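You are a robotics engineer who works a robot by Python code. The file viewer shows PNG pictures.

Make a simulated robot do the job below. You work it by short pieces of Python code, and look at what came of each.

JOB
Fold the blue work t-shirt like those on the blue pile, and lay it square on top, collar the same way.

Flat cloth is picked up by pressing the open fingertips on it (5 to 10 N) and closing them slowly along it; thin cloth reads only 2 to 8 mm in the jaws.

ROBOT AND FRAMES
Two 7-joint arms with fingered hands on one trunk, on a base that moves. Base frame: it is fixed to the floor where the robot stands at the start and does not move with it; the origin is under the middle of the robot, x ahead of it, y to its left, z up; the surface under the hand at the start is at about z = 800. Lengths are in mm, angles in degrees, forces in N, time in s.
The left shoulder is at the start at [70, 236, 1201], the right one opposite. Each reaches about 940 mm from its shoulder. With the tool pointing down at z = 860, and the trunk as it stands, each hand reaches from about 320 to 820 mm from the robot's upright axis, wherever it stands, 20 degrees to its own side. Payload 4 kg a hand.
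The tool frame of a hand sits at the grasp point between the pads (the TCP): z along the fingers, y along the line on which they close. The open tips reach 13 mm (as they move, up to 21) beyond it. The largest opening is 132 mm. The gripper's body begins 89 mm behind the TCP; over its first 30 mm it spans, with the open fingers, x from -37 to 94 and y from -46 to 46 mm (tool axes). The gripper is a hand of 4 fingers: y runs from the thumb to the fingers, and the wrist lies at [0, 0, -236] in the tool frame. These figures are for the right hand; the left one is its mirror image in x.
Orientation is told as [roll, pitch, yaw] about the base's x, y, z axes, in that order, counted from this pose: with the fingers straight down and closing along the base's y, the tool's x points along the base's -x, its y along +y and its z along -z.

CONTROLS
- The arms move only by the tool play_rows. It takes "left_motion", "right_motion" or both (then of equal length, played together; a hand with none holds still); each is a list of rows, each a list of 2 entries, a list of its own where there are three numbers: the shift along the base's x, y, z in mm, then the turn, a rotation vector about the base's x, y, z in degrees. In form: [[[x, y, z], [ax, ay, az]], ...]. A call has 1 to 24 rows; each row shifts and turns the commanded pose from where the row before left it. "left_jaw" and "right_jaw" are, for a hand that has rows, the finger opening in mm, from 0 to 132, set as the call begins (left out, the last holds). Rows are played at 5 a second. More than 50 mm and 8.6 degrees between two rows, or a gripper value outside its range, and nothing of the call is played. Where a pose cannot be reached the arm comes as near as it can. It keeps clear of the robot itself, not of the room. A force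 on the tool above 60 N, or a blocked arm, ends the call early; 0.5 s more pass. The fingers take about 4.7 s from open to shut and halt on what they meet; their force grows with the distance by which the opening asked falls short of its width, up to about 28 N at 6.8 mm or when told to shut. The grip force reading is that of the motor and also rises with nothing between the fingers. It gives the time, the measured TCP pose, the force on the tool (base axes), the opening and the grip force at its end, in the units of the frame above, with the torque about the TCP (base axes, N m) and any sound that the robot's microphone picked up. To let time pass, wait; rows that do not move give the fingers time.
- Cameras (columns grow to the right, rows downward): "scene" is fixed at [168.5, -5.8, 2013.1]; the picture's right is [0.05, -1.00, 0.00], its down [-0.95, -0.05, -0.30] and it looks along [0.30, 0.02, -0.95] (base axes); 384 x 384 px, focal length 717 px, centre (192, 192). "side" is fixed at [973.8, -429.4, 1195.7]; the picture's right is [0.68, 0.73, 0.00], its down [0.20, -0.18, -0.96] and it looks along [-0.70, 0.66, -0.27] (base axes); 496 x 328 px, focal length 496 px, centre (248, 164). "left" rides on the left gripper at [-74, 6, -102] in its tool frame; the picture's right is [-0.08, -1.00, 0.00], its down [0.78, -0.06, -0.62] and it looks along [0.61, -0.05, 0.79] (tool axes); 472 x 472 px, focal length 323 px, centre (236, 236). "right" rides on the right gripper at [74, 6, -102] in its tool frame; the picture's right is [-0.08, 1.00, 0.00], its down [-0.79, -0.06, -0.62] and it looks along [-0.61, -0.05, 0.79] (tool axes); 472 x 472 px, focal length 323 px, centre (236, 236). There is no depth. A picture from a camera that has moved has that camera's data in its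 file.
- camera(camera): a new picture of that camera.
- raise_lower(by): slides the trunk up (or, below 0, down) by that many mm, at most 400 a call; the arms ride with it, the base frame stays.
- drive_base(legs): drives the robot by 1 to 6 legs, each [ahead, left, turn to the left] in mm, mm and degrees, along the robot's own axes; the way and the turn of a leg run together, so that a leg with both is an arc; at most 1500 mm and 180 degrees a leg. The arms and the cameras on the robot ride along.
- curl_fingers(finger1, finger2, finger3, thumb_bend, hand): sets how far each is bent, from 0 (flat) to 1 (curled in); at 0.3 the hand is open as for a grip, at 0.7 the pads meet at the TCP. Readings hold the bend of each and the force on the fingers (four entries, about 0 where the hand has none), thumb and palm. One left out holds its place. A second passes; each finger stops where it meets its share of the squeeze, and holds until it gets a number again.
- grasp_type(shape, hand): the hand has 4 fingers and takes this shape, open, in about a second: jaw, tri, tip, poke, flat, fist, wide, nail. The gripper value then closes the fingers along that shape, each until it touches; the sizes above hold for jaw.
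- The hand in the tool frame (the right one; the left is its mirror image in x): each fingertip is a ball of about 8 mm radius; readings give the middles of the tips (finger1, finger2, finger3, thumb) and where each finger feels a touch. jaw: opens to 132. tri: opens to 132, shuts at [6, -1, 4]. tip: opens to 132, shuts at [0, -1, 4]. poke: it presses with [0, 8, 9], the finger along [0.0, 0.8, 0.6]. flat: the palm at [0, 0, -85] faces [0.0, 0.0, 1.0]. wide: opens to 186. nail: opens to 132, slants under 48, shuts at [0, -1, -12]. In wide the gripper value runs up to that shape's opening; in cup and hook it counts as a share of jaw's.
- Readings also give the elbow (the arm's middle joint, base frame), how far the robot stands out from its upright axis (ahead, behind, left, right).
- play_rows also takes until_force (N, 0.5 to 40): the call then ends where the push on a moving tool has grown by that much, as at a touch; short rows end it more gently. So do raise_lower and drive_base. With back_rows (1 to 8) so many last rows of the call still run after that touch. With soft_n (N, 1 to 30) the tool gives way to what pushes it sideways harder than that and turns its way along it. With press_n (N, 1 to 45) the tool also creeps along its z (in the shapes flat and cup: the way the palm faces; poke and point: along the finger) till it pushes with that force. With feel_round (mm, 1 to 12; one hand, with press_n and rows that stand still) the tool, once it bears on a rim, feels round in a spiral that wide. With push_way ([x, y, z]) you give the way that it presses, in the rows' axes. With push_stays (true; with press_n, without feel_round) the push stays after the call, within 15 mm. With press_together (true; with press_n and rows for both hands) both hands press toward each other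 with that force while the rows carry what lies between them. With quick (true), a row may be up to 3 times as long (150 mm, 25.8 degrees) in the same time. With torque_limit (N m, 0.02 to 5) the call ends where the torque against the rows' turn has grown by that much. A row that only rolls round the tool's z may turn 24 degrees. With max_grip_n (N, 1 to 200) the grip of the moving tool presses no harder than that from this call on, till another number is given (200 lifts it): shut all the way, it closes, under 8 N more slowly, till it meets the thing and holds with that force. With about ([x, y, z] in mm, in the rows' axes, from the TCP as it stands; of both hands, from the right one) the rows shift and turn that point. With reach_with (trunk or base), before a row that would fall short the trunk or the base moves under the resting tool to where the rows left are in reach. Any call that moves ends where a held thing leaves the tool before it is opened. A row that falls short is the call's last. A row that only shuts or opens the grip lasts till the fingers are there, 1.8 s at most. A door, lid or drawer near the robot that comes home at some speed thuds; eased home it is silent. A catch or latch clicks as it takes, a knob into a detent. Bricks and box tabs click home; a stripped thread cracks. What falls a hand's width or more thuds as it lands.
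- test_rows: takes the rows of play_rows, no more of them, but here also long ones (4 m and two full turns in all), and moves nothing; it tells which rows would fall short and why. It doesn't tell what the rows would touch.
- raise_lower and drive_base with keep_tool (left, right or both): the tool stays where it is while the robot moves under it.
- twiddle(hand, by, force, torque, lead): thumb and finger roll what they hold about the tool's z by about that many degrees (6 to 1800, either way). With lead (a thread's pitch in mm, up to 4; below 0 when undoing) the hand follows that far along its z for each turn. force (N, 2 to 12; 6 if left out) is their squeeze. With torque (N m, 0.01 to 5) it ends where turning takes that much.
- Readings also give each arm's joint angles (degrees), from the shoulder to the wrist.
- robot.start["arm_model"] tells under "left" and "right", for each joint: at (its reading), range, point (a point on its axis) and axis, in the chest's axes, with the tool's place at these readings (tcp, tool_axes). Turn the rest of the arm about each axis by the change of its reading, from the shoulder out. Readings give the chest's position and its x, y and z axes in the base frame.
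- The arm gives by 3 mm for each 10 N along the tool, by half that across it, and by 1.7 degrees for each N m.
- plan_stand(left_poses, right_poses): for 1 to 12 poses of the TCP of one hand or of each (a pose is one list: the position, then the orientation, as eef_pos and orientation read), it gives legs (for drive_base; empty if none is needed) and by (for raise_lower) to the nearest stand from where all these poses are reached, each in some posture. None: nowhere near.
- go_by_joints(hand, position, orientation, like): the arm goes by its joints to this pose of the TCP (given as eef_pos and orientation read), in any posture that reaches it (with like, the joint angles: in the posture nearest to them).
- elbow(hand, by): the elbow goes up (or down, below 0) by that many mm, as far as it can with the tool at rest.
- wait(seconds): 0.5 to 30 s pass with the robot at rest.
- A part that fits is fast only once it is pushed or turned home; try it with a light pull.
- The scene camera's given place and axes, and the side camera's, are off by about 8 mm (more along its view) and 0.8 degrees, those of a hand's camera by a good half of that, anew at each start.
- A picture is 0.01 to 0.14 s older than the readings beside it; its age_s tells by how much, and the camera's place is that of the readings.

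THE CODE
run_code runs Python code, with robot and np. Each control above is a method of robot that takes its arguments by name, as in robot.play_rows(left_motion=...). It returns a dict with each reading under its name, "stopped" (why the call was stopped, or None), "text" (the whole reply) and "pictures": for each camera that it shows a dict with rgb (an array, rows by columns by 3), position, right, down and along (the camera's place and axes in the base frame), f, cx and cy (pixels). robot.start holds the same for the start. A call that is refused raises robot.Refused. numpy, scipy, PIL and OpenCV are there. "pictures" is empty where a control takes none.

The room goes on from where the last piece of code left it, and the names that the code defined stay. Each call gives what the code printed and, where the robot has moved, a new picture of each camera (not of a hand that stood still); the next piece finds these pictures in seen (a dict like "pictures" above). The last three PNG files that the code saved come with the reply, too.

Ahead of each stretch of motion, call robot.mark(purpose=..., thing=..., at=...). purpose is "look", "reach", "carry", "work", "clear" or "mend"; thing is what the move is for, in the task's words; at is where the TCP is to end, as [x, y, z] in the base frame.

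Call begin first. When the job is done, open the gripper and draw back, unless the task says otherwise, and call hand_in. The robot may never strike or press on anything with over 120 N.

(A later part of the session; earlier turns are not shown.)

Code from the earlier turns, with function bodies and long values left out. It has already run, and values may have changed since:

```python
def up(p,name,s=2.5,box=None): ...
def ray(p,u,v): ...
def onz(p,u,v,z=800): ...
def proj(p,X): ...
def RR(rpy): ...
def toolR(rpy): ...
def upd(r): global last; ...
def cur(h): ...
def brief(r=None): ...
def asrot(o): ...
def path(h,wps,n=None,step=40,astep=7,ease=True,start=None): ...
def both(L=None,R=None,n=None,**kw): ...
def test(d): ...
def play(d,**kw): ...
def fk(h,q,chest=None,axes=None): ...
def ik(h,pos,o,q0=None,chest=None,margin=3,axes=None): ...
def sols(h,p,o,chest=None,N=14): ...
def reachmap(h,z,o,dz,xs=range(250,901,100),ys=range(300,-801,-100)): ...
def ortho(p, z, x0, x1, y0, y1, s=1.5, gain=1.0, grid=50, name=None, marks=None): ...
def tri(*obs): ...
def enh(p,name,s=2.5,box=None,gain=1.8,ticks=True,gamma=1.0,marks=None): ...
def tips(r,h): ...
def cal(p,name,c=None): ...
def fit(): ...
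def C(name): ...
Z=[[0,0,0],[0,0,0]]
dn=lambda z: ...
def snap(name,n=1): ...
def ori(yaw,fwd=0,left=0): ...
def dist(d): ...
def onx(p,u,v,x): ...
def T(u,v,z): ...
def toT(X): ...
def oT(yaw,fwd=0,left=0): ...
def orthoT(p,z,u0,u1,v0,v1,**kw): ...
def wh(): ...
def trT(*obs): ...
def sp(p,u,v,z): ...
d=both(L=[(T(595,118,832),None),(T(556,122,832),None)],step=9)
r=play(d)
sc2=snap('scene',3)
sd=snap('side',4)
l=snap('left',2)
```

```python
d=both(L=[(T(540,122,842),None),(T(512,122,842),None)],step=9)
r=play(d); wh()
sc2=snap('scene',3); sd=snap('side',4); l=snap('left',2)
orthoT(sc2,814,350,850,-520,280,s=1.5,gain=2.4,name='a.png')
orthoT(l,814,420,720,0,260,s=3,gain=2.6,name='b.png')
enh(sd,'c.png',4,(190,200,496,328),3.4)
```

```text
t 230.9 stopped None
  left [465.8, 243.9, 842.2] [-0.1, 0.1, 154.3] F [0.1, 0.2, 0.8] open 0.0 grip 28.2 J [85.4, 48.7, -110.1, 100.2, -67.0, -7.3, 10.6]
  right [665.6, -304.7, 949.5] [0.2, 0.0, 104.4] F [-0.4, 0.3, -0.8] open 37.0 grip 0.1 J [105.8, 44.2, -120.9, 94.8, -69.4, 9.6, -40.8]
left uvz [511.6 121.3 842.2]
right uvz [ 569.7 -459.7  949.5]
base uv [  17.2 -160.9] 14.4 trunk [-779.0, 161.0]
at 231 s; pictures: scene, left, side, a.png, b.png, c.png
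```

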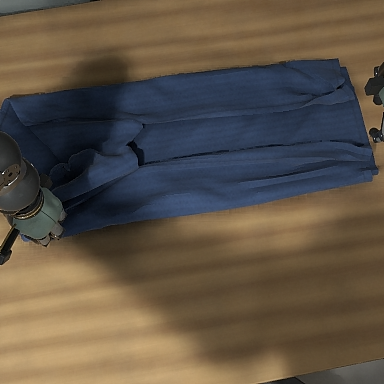

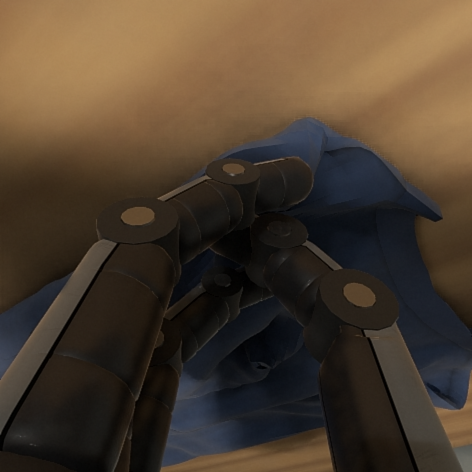

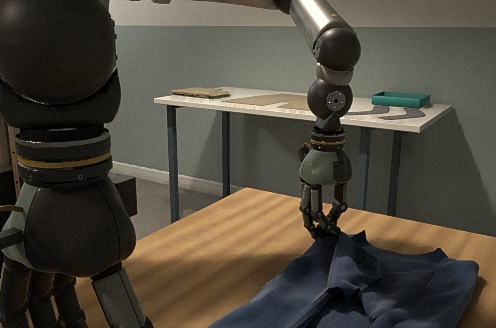

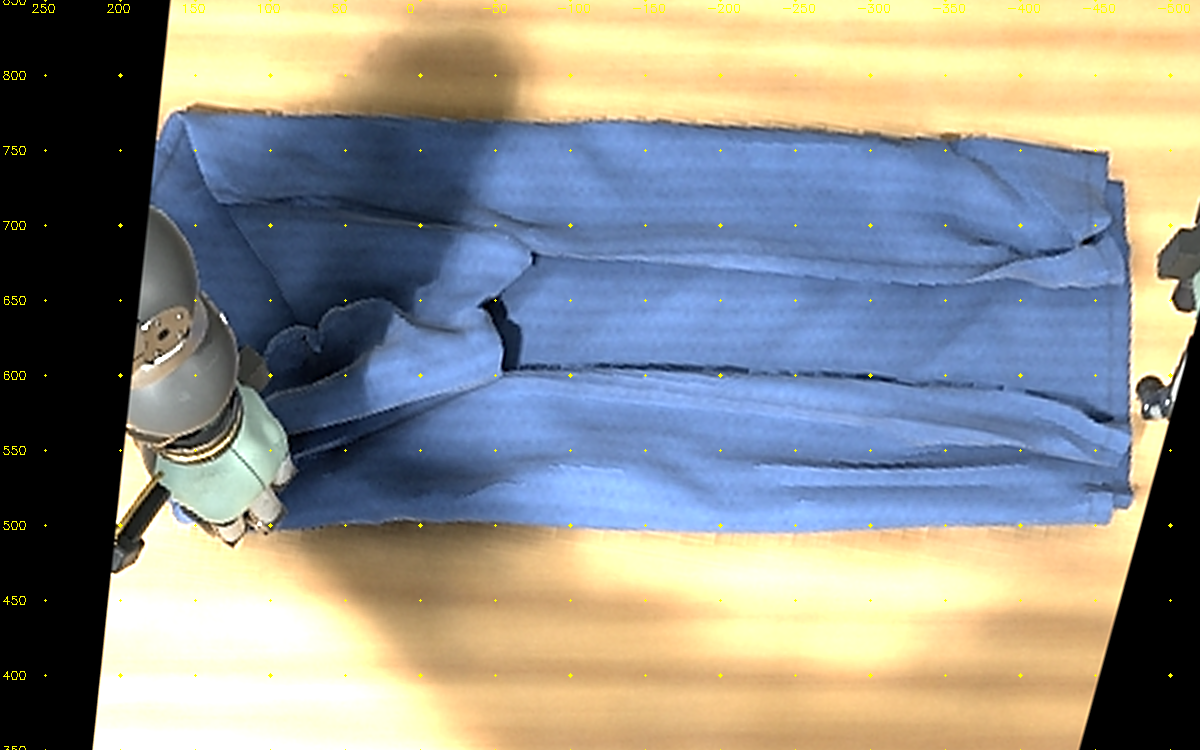

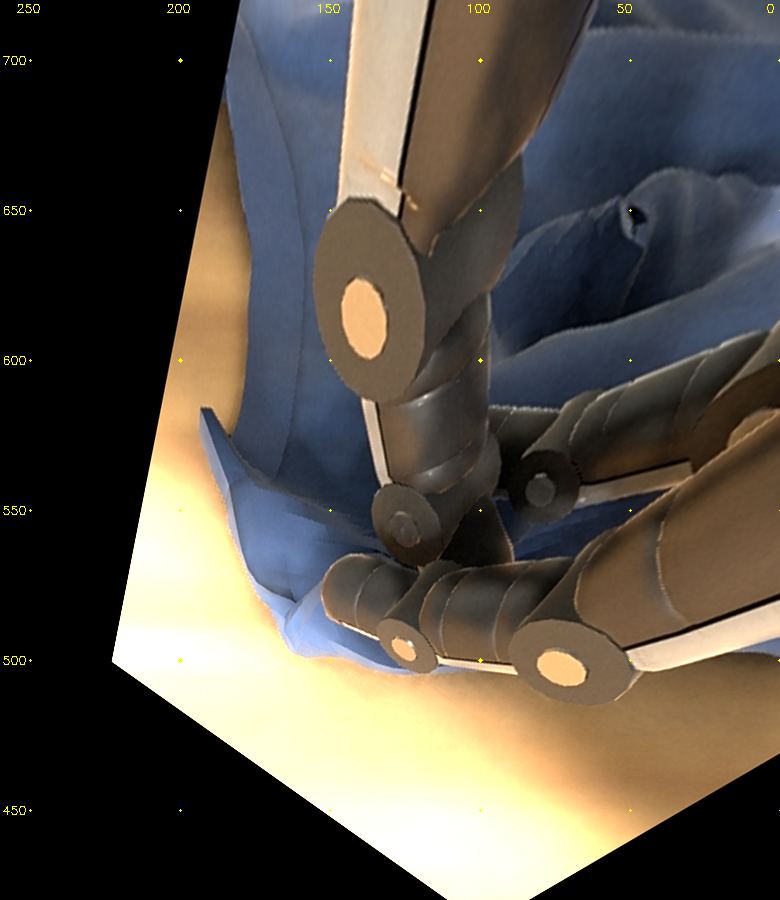

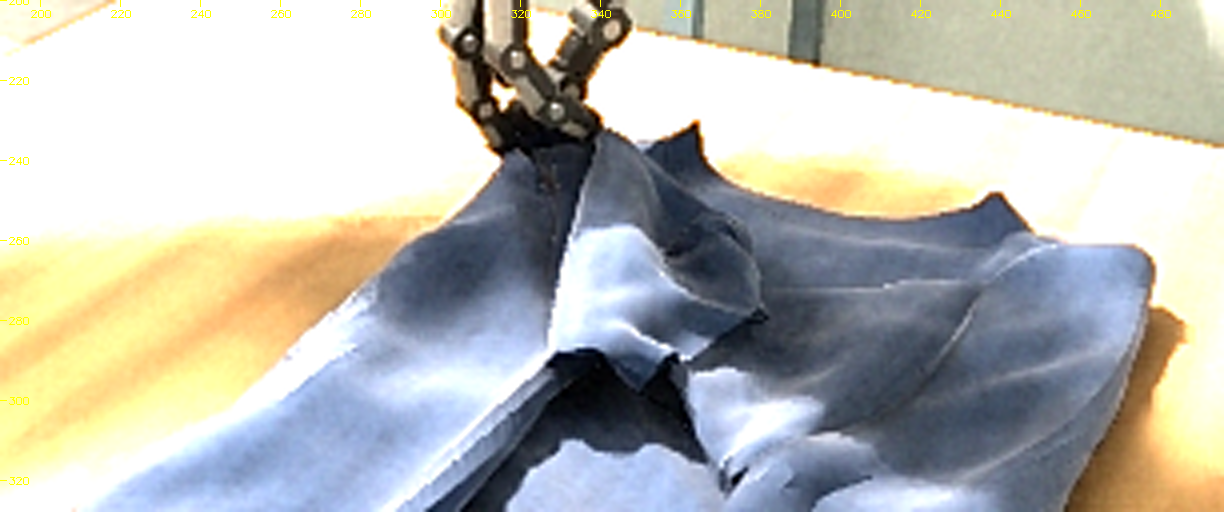

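```python
d=both(L=[(T(520,121,834),None)],step=6)
r=play(d)
robot.mark(purpose='clear',thing='blue work t-shirt',at=T(620,90,910).tolist())
r=play({'left_motion':[Z]*6},left_jaw=36)
d=both(L=[(T(535,120,875),None),(T(630,95,915),oT(110))],step=22)
r=play(d); wh()
sc2=snap('scene',4); sd=snap('side',5); l=snap('left',3)
orthoT(sc2,818,450,820,-200,230,s=2.6,gain=2.6,name='a.png')
enh(l,'b.png',2.4,None,2.6)
enh(sd,'c.png',6,(280,215,496,328),3.4)
```

```text
t 232.3 stopped None
  left [473.9, 246.1, 833.6] [0.0, 0.1, 154.3] F [0.0, -0.4, 0.6] open 0.0 grip 28.0 J [84.6, 47.4, -110.2, 97.5, -66.2, -6.9, 9.2]
  right [665.7, -304.7, 949.5] [0.2, 0.0, 104.4] F [-0.5, 0.4, -0.9] open 37.0 grip 0.1 J [105.8, 44.2, -120.9, 94.8, -69.4, 9.5, -40.8]
t 234.3 stopped None
  left [473.8, 246.3, 833.8] [0.0, 0.1, 154.3] F [-0.1, -0.4, 0.5] open 36.1 grip 0.1 J [84.6, 47.5, -110.2, 97.5, -66.2, -6.9, 9.2]
  right [665.6, -304.7, 949.5] [0.2, 0.0, 104.4] F [-0.4, 0.5, -0.7] open 37.0 grip 0.1 J [105.8, 44.2, -120.9, 94.8, -69.4, 9.5, -40.8]
t 236.7 stopped None
  left [587.6, 246.8, 914.7] [0.0, 0.1, 124.3] F [0.0, -0.1, 0.5] open 36.3 grip 0.2 J [93.9, 32.9, -111.4, 75.6, -71.8, 7.8, -26.6]
  right [665.8, -305.0, 949.5] [0.2, 0.0, 104.4] F [-0.6, 0.4, -1.1] open 37.0 grip 0.1 J [105.5, 44.2, -121.0, 94.8, -69.1, 9.3, -40.7]
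left uvz [630.4  94.  914.7]
right uvz [ 569.8 -460.   949.5]
base uv [  17.2 -160.9] 14.4 trunk [-779.0, 161.0]
at 237 s; pictures: scene, left, side, a.png, b.png, c.png
```

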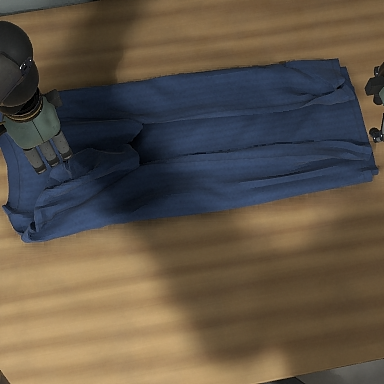

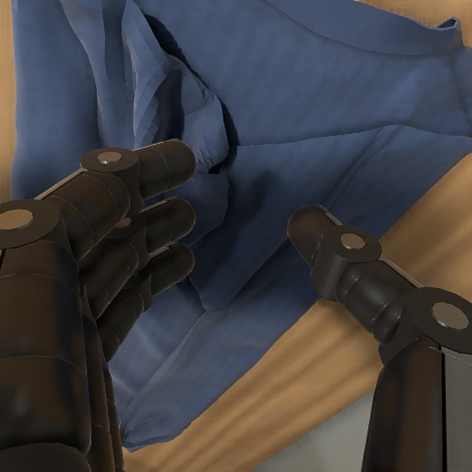

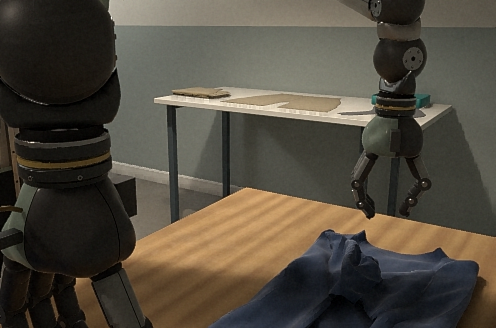

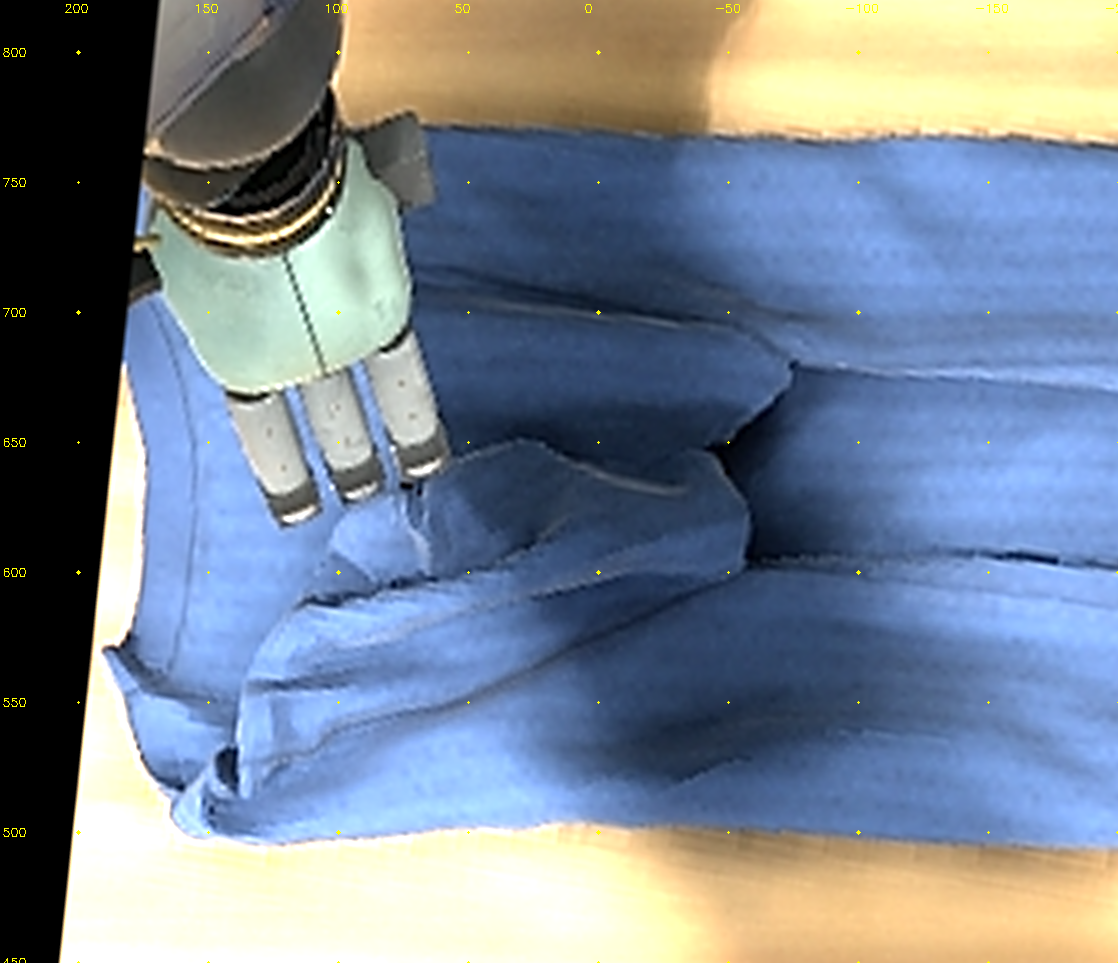

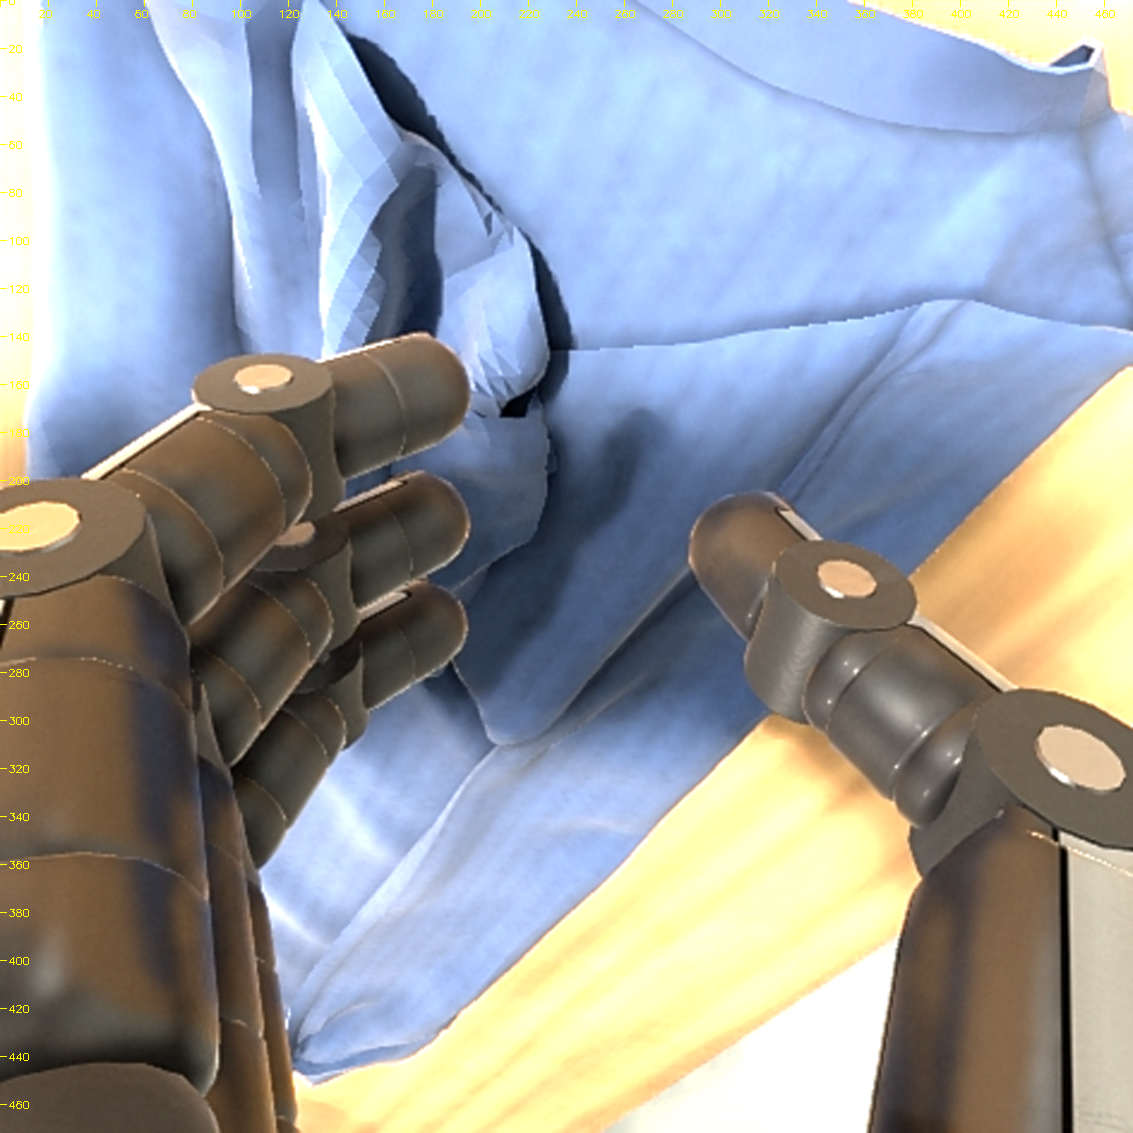

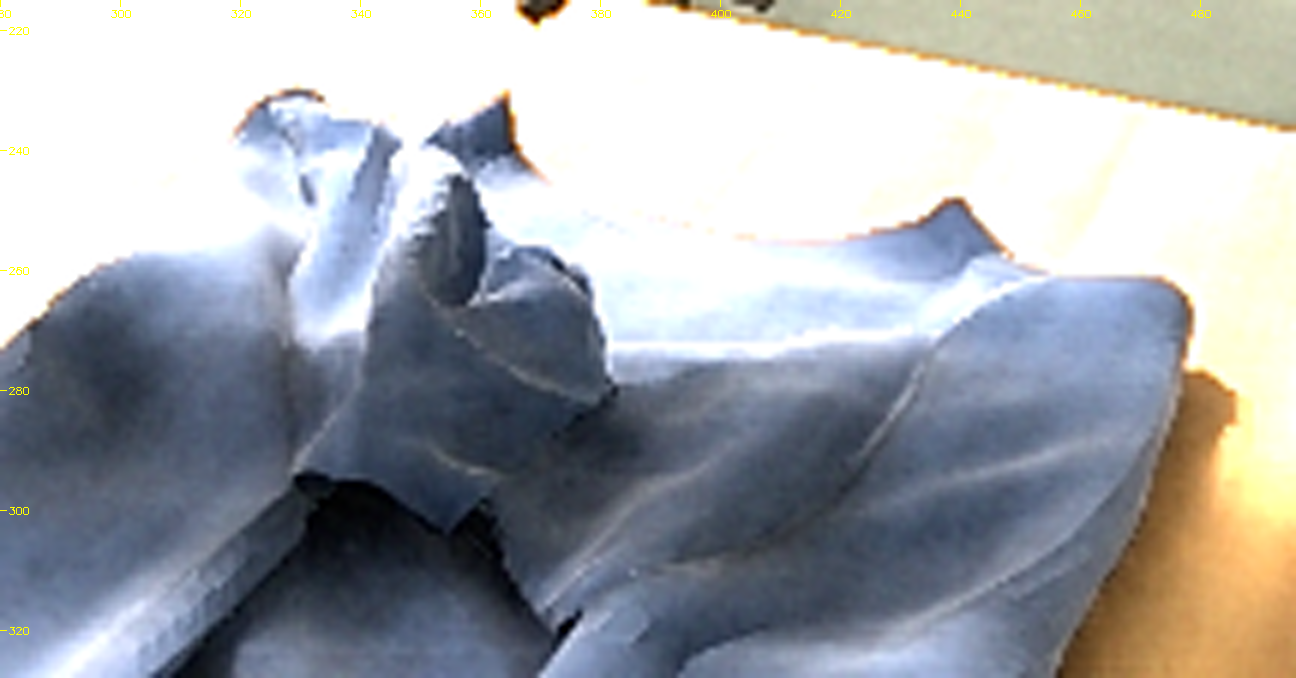

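```python
print(trT((l,215,171),(sd,375,259)), trT((l,215,171),sp(sc2,632,72,818)), toT(onz(l,222,100,820)))
robot.mark(purpose='mend',thing='blue work t-shirt (near sleeve tip)',at=T(622,84,825).tolist())
d=both(L=[(T(623,84,865),oT(135)),(T(622,84,826),oT(135))],step=16)
r=play(d,left_jaw=30); wh()
l2=snap('left',2); enh(l2,'a.png',2.2,None,2.6)
```

```text
(array([625.5,  69.9, 832.6]), [0.8, 0.8]) (array([626.1,  70.4, 833.3]), [0.1, 0.1]) [614.5 107.4 820. ]
t 238.9 stopped None
  left [581.1, 235.3, 825.9] [0.1, 0.0, 149.2] F [-0.1, -0.1, 1.0] open 29.6 grip 0.0 J [84.1, 30.2, -111.0, 70.3, -65.6, 3.0, -3.4]
  right [665.6, -305.0, 949.6] [0.2, 0.0, 104.4] F [-0.4, 0.5, -1.0] open 37.0 grip 0.0 J [105.8, 44.3, -120.9, 94.9, -69.4, 9.5, -40.7]
left uvz [621.2  84.5 825.9]
right uvz [ 569.6 -460.   949.6]
base uv [  17.2 -160.9] 14.4 trunk [-779.0, 161.0]
at 239 s; pictures: scene, left, side, a.png
```

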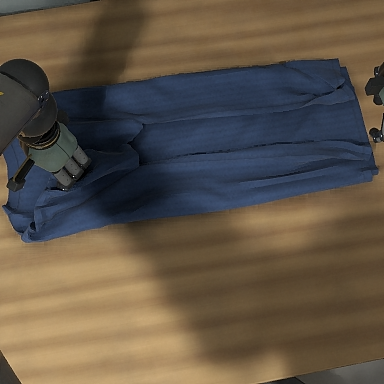

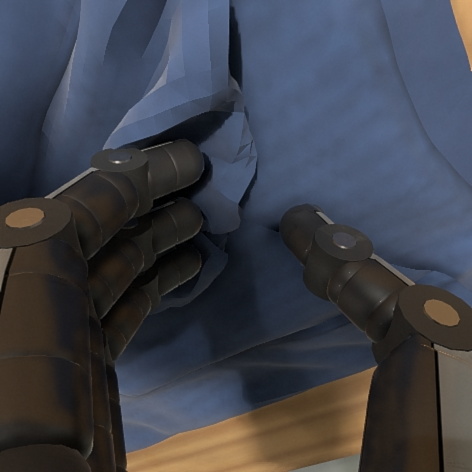

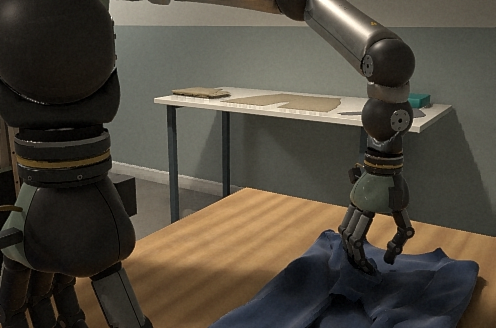

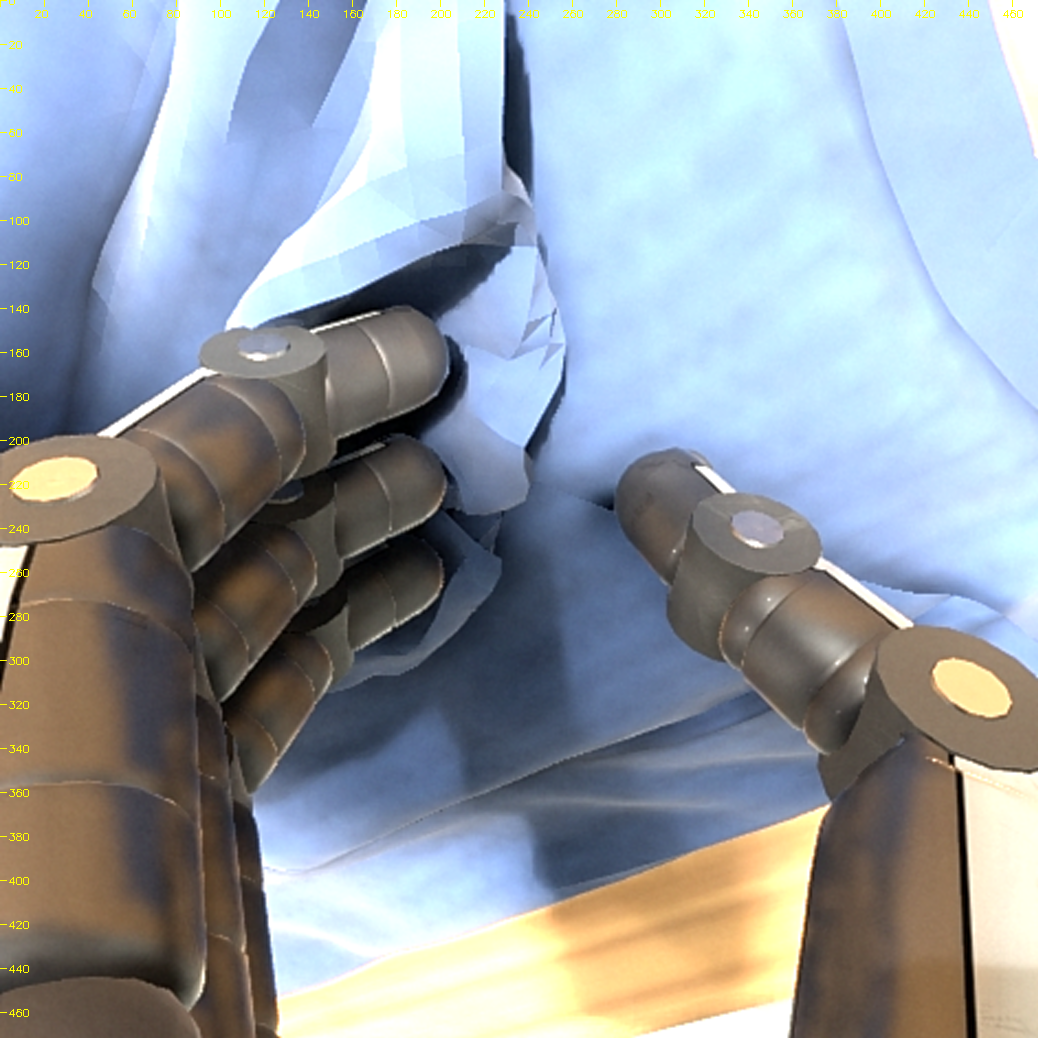

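```python
r=play({'left_motion':[Z]*8},left_jaw=0); print(r['left_fingertips'])
robot.mark(purpose='mend',thing='blue work t-shirt (straighten the near sleeve)',at=T(680,50,842).tolist())
d=both(L=[(T(635,76,840),None),(T(668,58,843),None)],step=9)
r=play(d); wh()
sc2=snap('scene',4); sd=snap('side',5); l=snap('left',2)
orthoT(sc2,818,450,820,-200,230,s=2.6,gain=2.6,name='a.png')
enh(l,'b.png',2,None,2.6)
enh(sd,'c.png',6,(280,215,496,328),3.4)
```

```text
t 241.7 stopped None
  left [581.1, 235.5, 825.9] [0.1, 0.0, 149.2] F [0.0, 0.1, 0.8] open 0.0 grip 28.1 J [84.1, 30.2, -111.0, 70.3, -65.6, 2.9, -3.4]
  right [665.8, -304.7, 949.6] [0.2, 0.0, 104.4] F [-0.4, 0.2, -0.9] open 37.0 grip 0.1 J [105.8, 44.2, -120.9, 94.9, -69.4, 9.5, -40.7]
[[-23.3, -13.9, -3.3], [-0.3, 12.6, 9.0], [22.8, -13.9, -2.3], [0.2, 3.6, -0.3]]
t 244.1 stopped None
  left [633.3, 221.1, 843.3] [0.1, -0.1, 149.2] F [-0.3, -0.2, 0.5] open 0.0 grip 2.9 J [84.9, 20.2, -111.6, 54.6, -67.8, 9.2, -7.9]
  right [665.9, -304.9, 949.6] [0.2, 0.0, 104.4] F [-0.3, 0.4, -1.1] open 37.0 grip 0.0 J [105.8, 44.3, -120.9, 95.0, -69.4, 9.5, -40.7]
left uvz [668.3  57.8 843.3]
right uvz [ 570.  -459.9  949.6]
base uv [  17.2 -160.9] 14.4 trunk [-779.0, 161.0]
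at 245 s; pictures: scene, left, side, a.png, b.png, c.png
```

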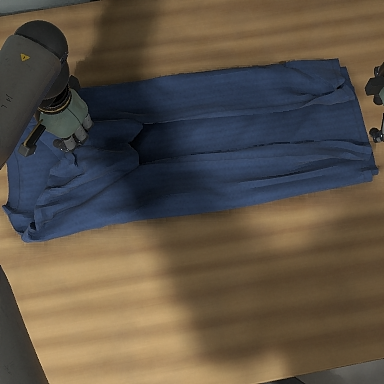

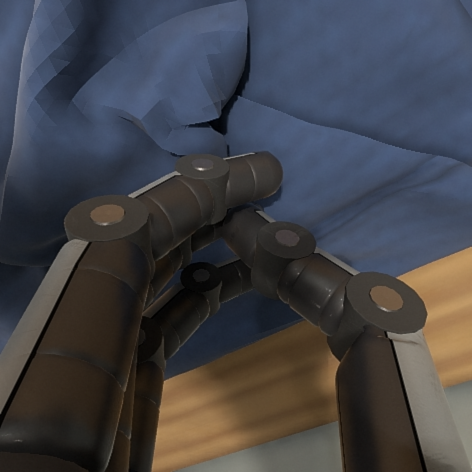

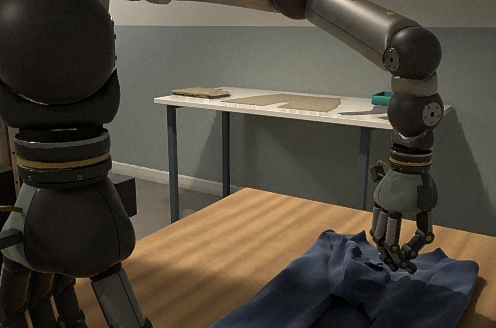

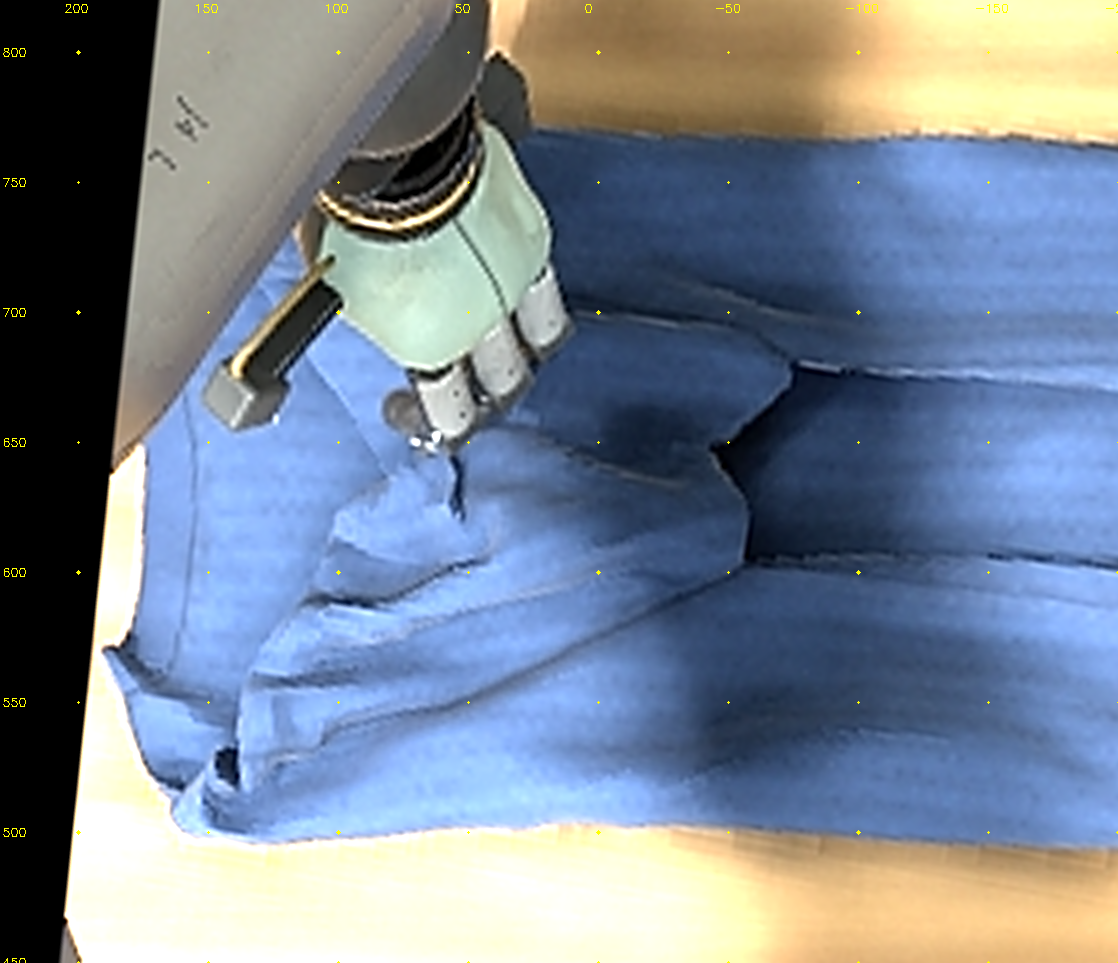

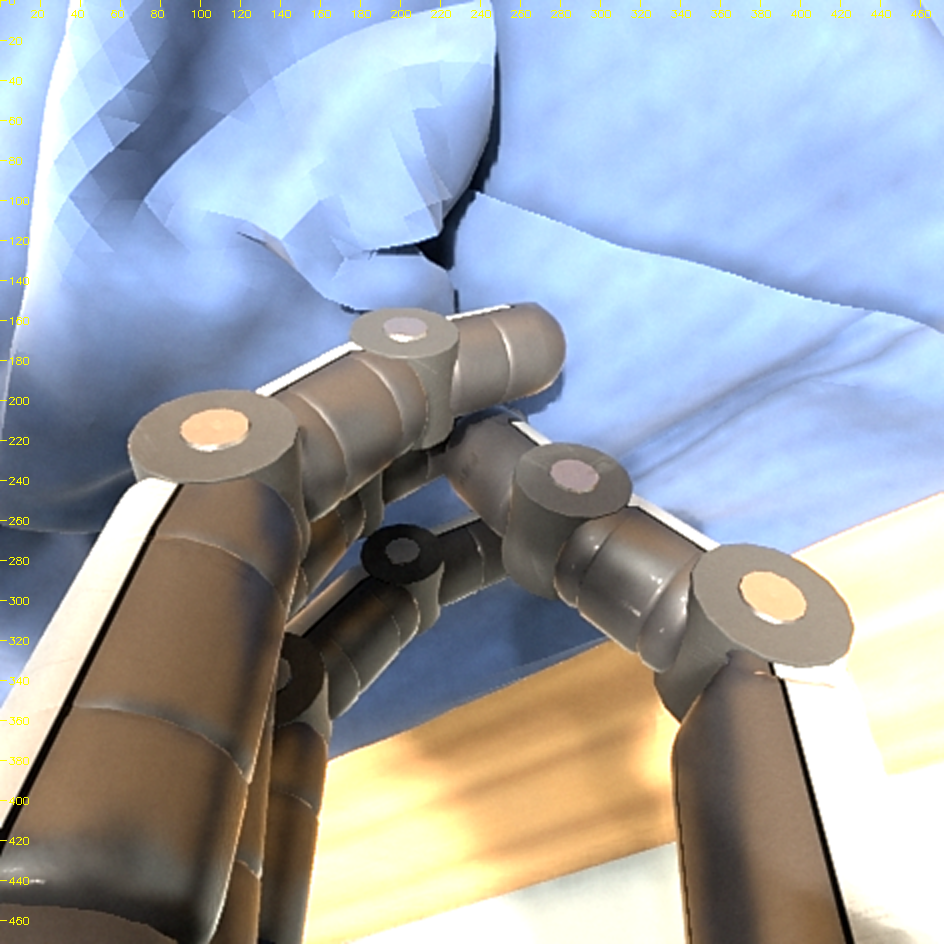

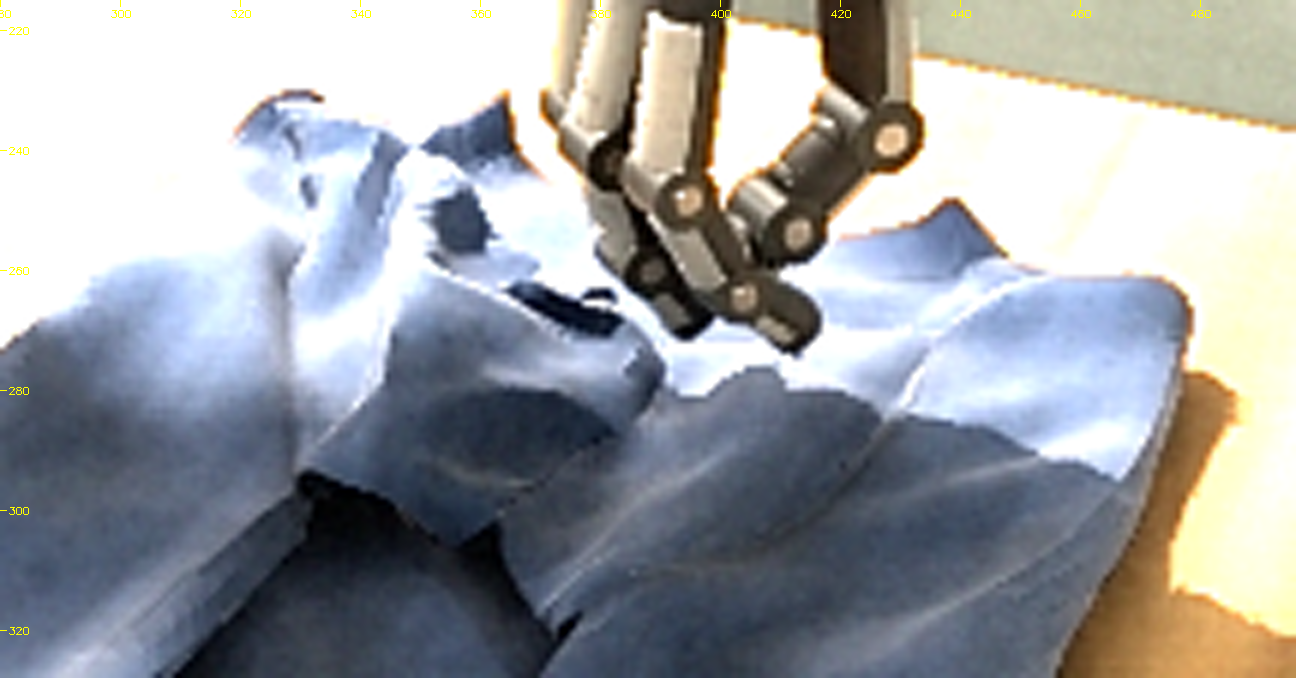

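```python
print([toT(onz(l,*uv,z)).round(0).tolist() for uv in [(248,20),(240,80),(220,115),(228,135)] for z in (812,822)])
print(trT((l,220,115),(sd,382,264)))
d=both(L=[(T(645,75,862),oT(138)),(T(616,84,845),oT(140)),(T(615,84,820),oT(140))],step=14)
robot.mark(purpose='mend',thing='blue work t-shirt (near sleeve tip)',at=T(615,84,820).tolist())
r=play(d,left_jaw=44); wh()
l2=snap('left',2); enh(l2,'a.png',2.2,None,2.6)
```

```text
[[623.0, 102.0, 812.0], [622.0, 102.0, 822.0], [636.0, 87.0, 812.0], [634.0, 89.0, 822.0], [640.0, 73.0, 812.0], [638.0, 75.0, 822.0], [649.0, 70.0, 812.0], [646.0, 73.0, 822.0]]
(array([636.5,  75.5, 824.4]), [1.4, 1.4])
t 247.3 stopped None
  left [574.9, 232.9, 820.4] [-0.2, 0.0, 154.2] F [0.1, -0.2, 2.4] open 44.8 grip 0.0 J [82.4, 31.2, -108.6, 71.6, -66.3, 0.4, 1.5]
  right [665.6, -304.8, 949.7] [0.2, 0.0, 104.4] F [-0.6, 0.3, -0.9] open 37.0 grip 0.0 J [105.8, 44.2, -120.9, 94.9, -69.4, 9.5, -40.7]
left uvz [614.6  83.7 820.4]
right uvz [ 569.7 -459.8  949.7]
base uv [  17.2 -160.9] 14.4 trunk [-779.0, 161.0]
at 247 s; pictures: scene, left, side, a.png
```

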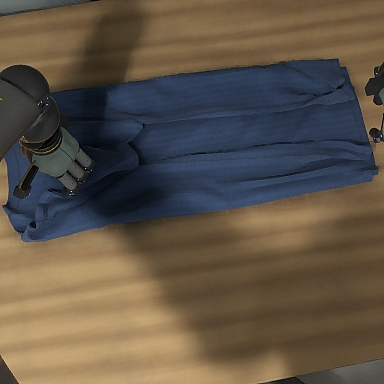

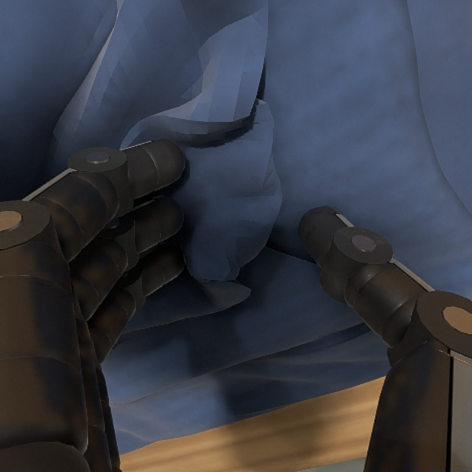

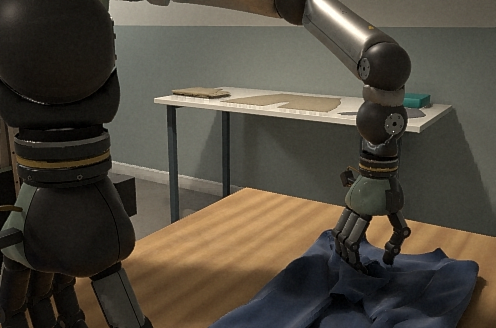

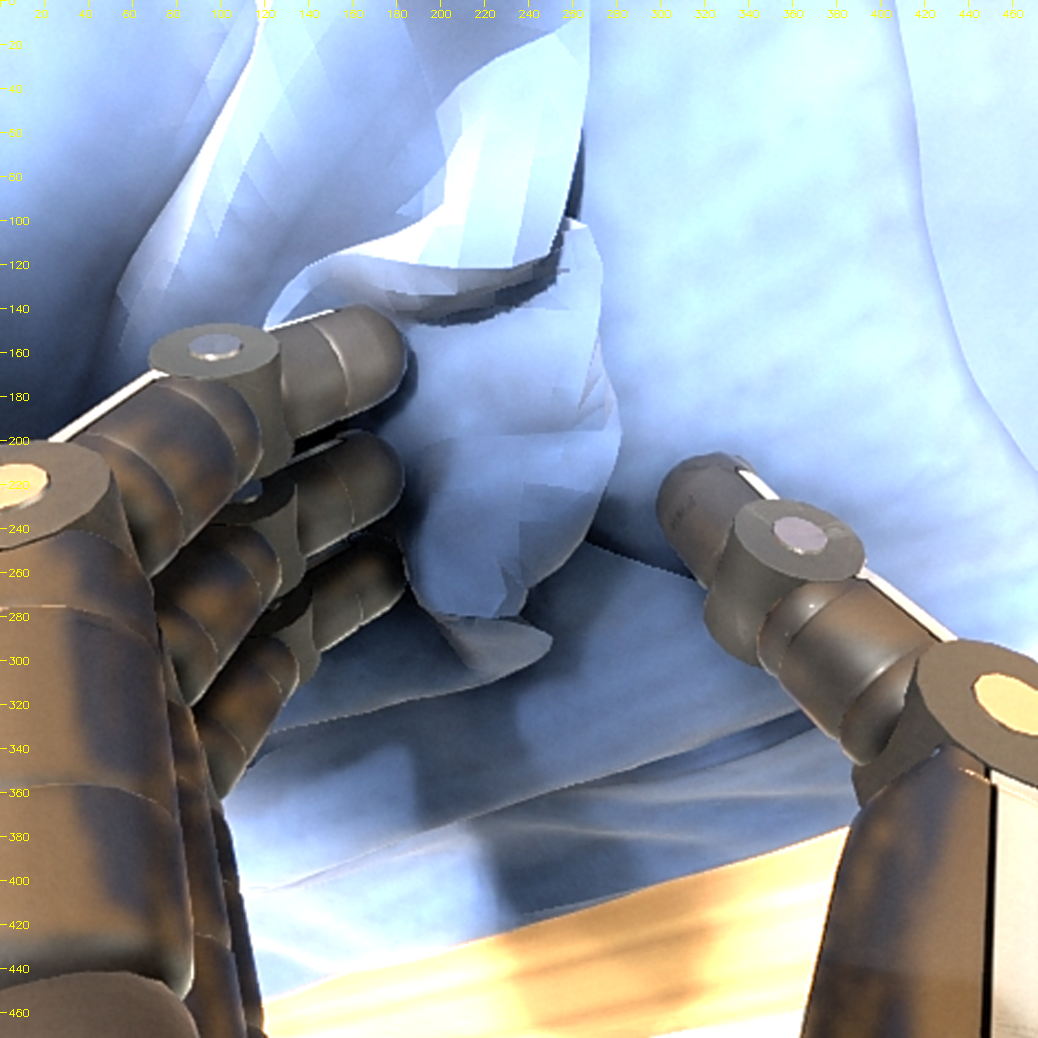

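```python
r=play({'left_motion':[dn(1.5)]+[Z]*10},left_jaw=0); print(r['left_fingertips'])
robot.mark(purpose='mend',thing='blue work t-shirt (straighten the near sleeve)',at=T(660,55,842).tolist())
d=both(L=[(T(625,78,840),None),(T(652,60,843),None)],step=9)
r=play(d); wh()
sc2=snap('scene',4); sd=snap('side',5); l=snap('left',2)
orthoT(sc2,818,450,820,-200,230,s=2.6,gain=2.6,name='a.png')
enh(l,'b.png',2,None,2.6)
enh(sd,'c.png',6,(280,215,496,328),3.4)
```

```text
t 250.1 stopped None
  left [575.2, 232.8, 821.7] [-0.2, 0.0, 154.2] F [-0.1, -0.3, 0.9] open 0.0 grip 27.6 J [82.5, 31.2, -108.6, 71.7, -66.5, 0.4, 1.6]
  right [665.8, -304.8, 949.6] [0.2, 0.0, 104.4] F [-0.8, 0.3, -1.1] open 37.0 grip 0.1 J [105.8, 44.2, -120.9, 94.9, -69.4, 9.5, -40.7]
[[-23.0, -6.8, 1.4], [0.3, 7.4, 6.9], [22.6, -3.6, 3.5], [0.3, -10.3, 3.8]]
t 252.3 stopped None
  left [617.4, 219.1, 842.3] [-0.2, 0.0, 154.2] F [-0.2, 0.0, 0.2] open 0.0 grip 27.6 J [84.0, 23.8, -108.3, 60.9, -69.0, 4.7, -1.2]
  right [666.0, -305.0, 949.5] [0.2, 0.0, 104.4] F [-0.7, 0.4, -1.2] open 37.0 grip 0.1 J [105.8, 44.3, -120.9, 95.0, -69.4, 9.5, -40.7]
left uvz [652.4  59.8 842.3]
right uvz [ 570.  -460.1  949.5]
base uv [  17.2 -160.9] 14.4 trunk [-779.0, 161.0]
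at 253 s; pictures: scene, left, side, a.png, b.png, c.png
```

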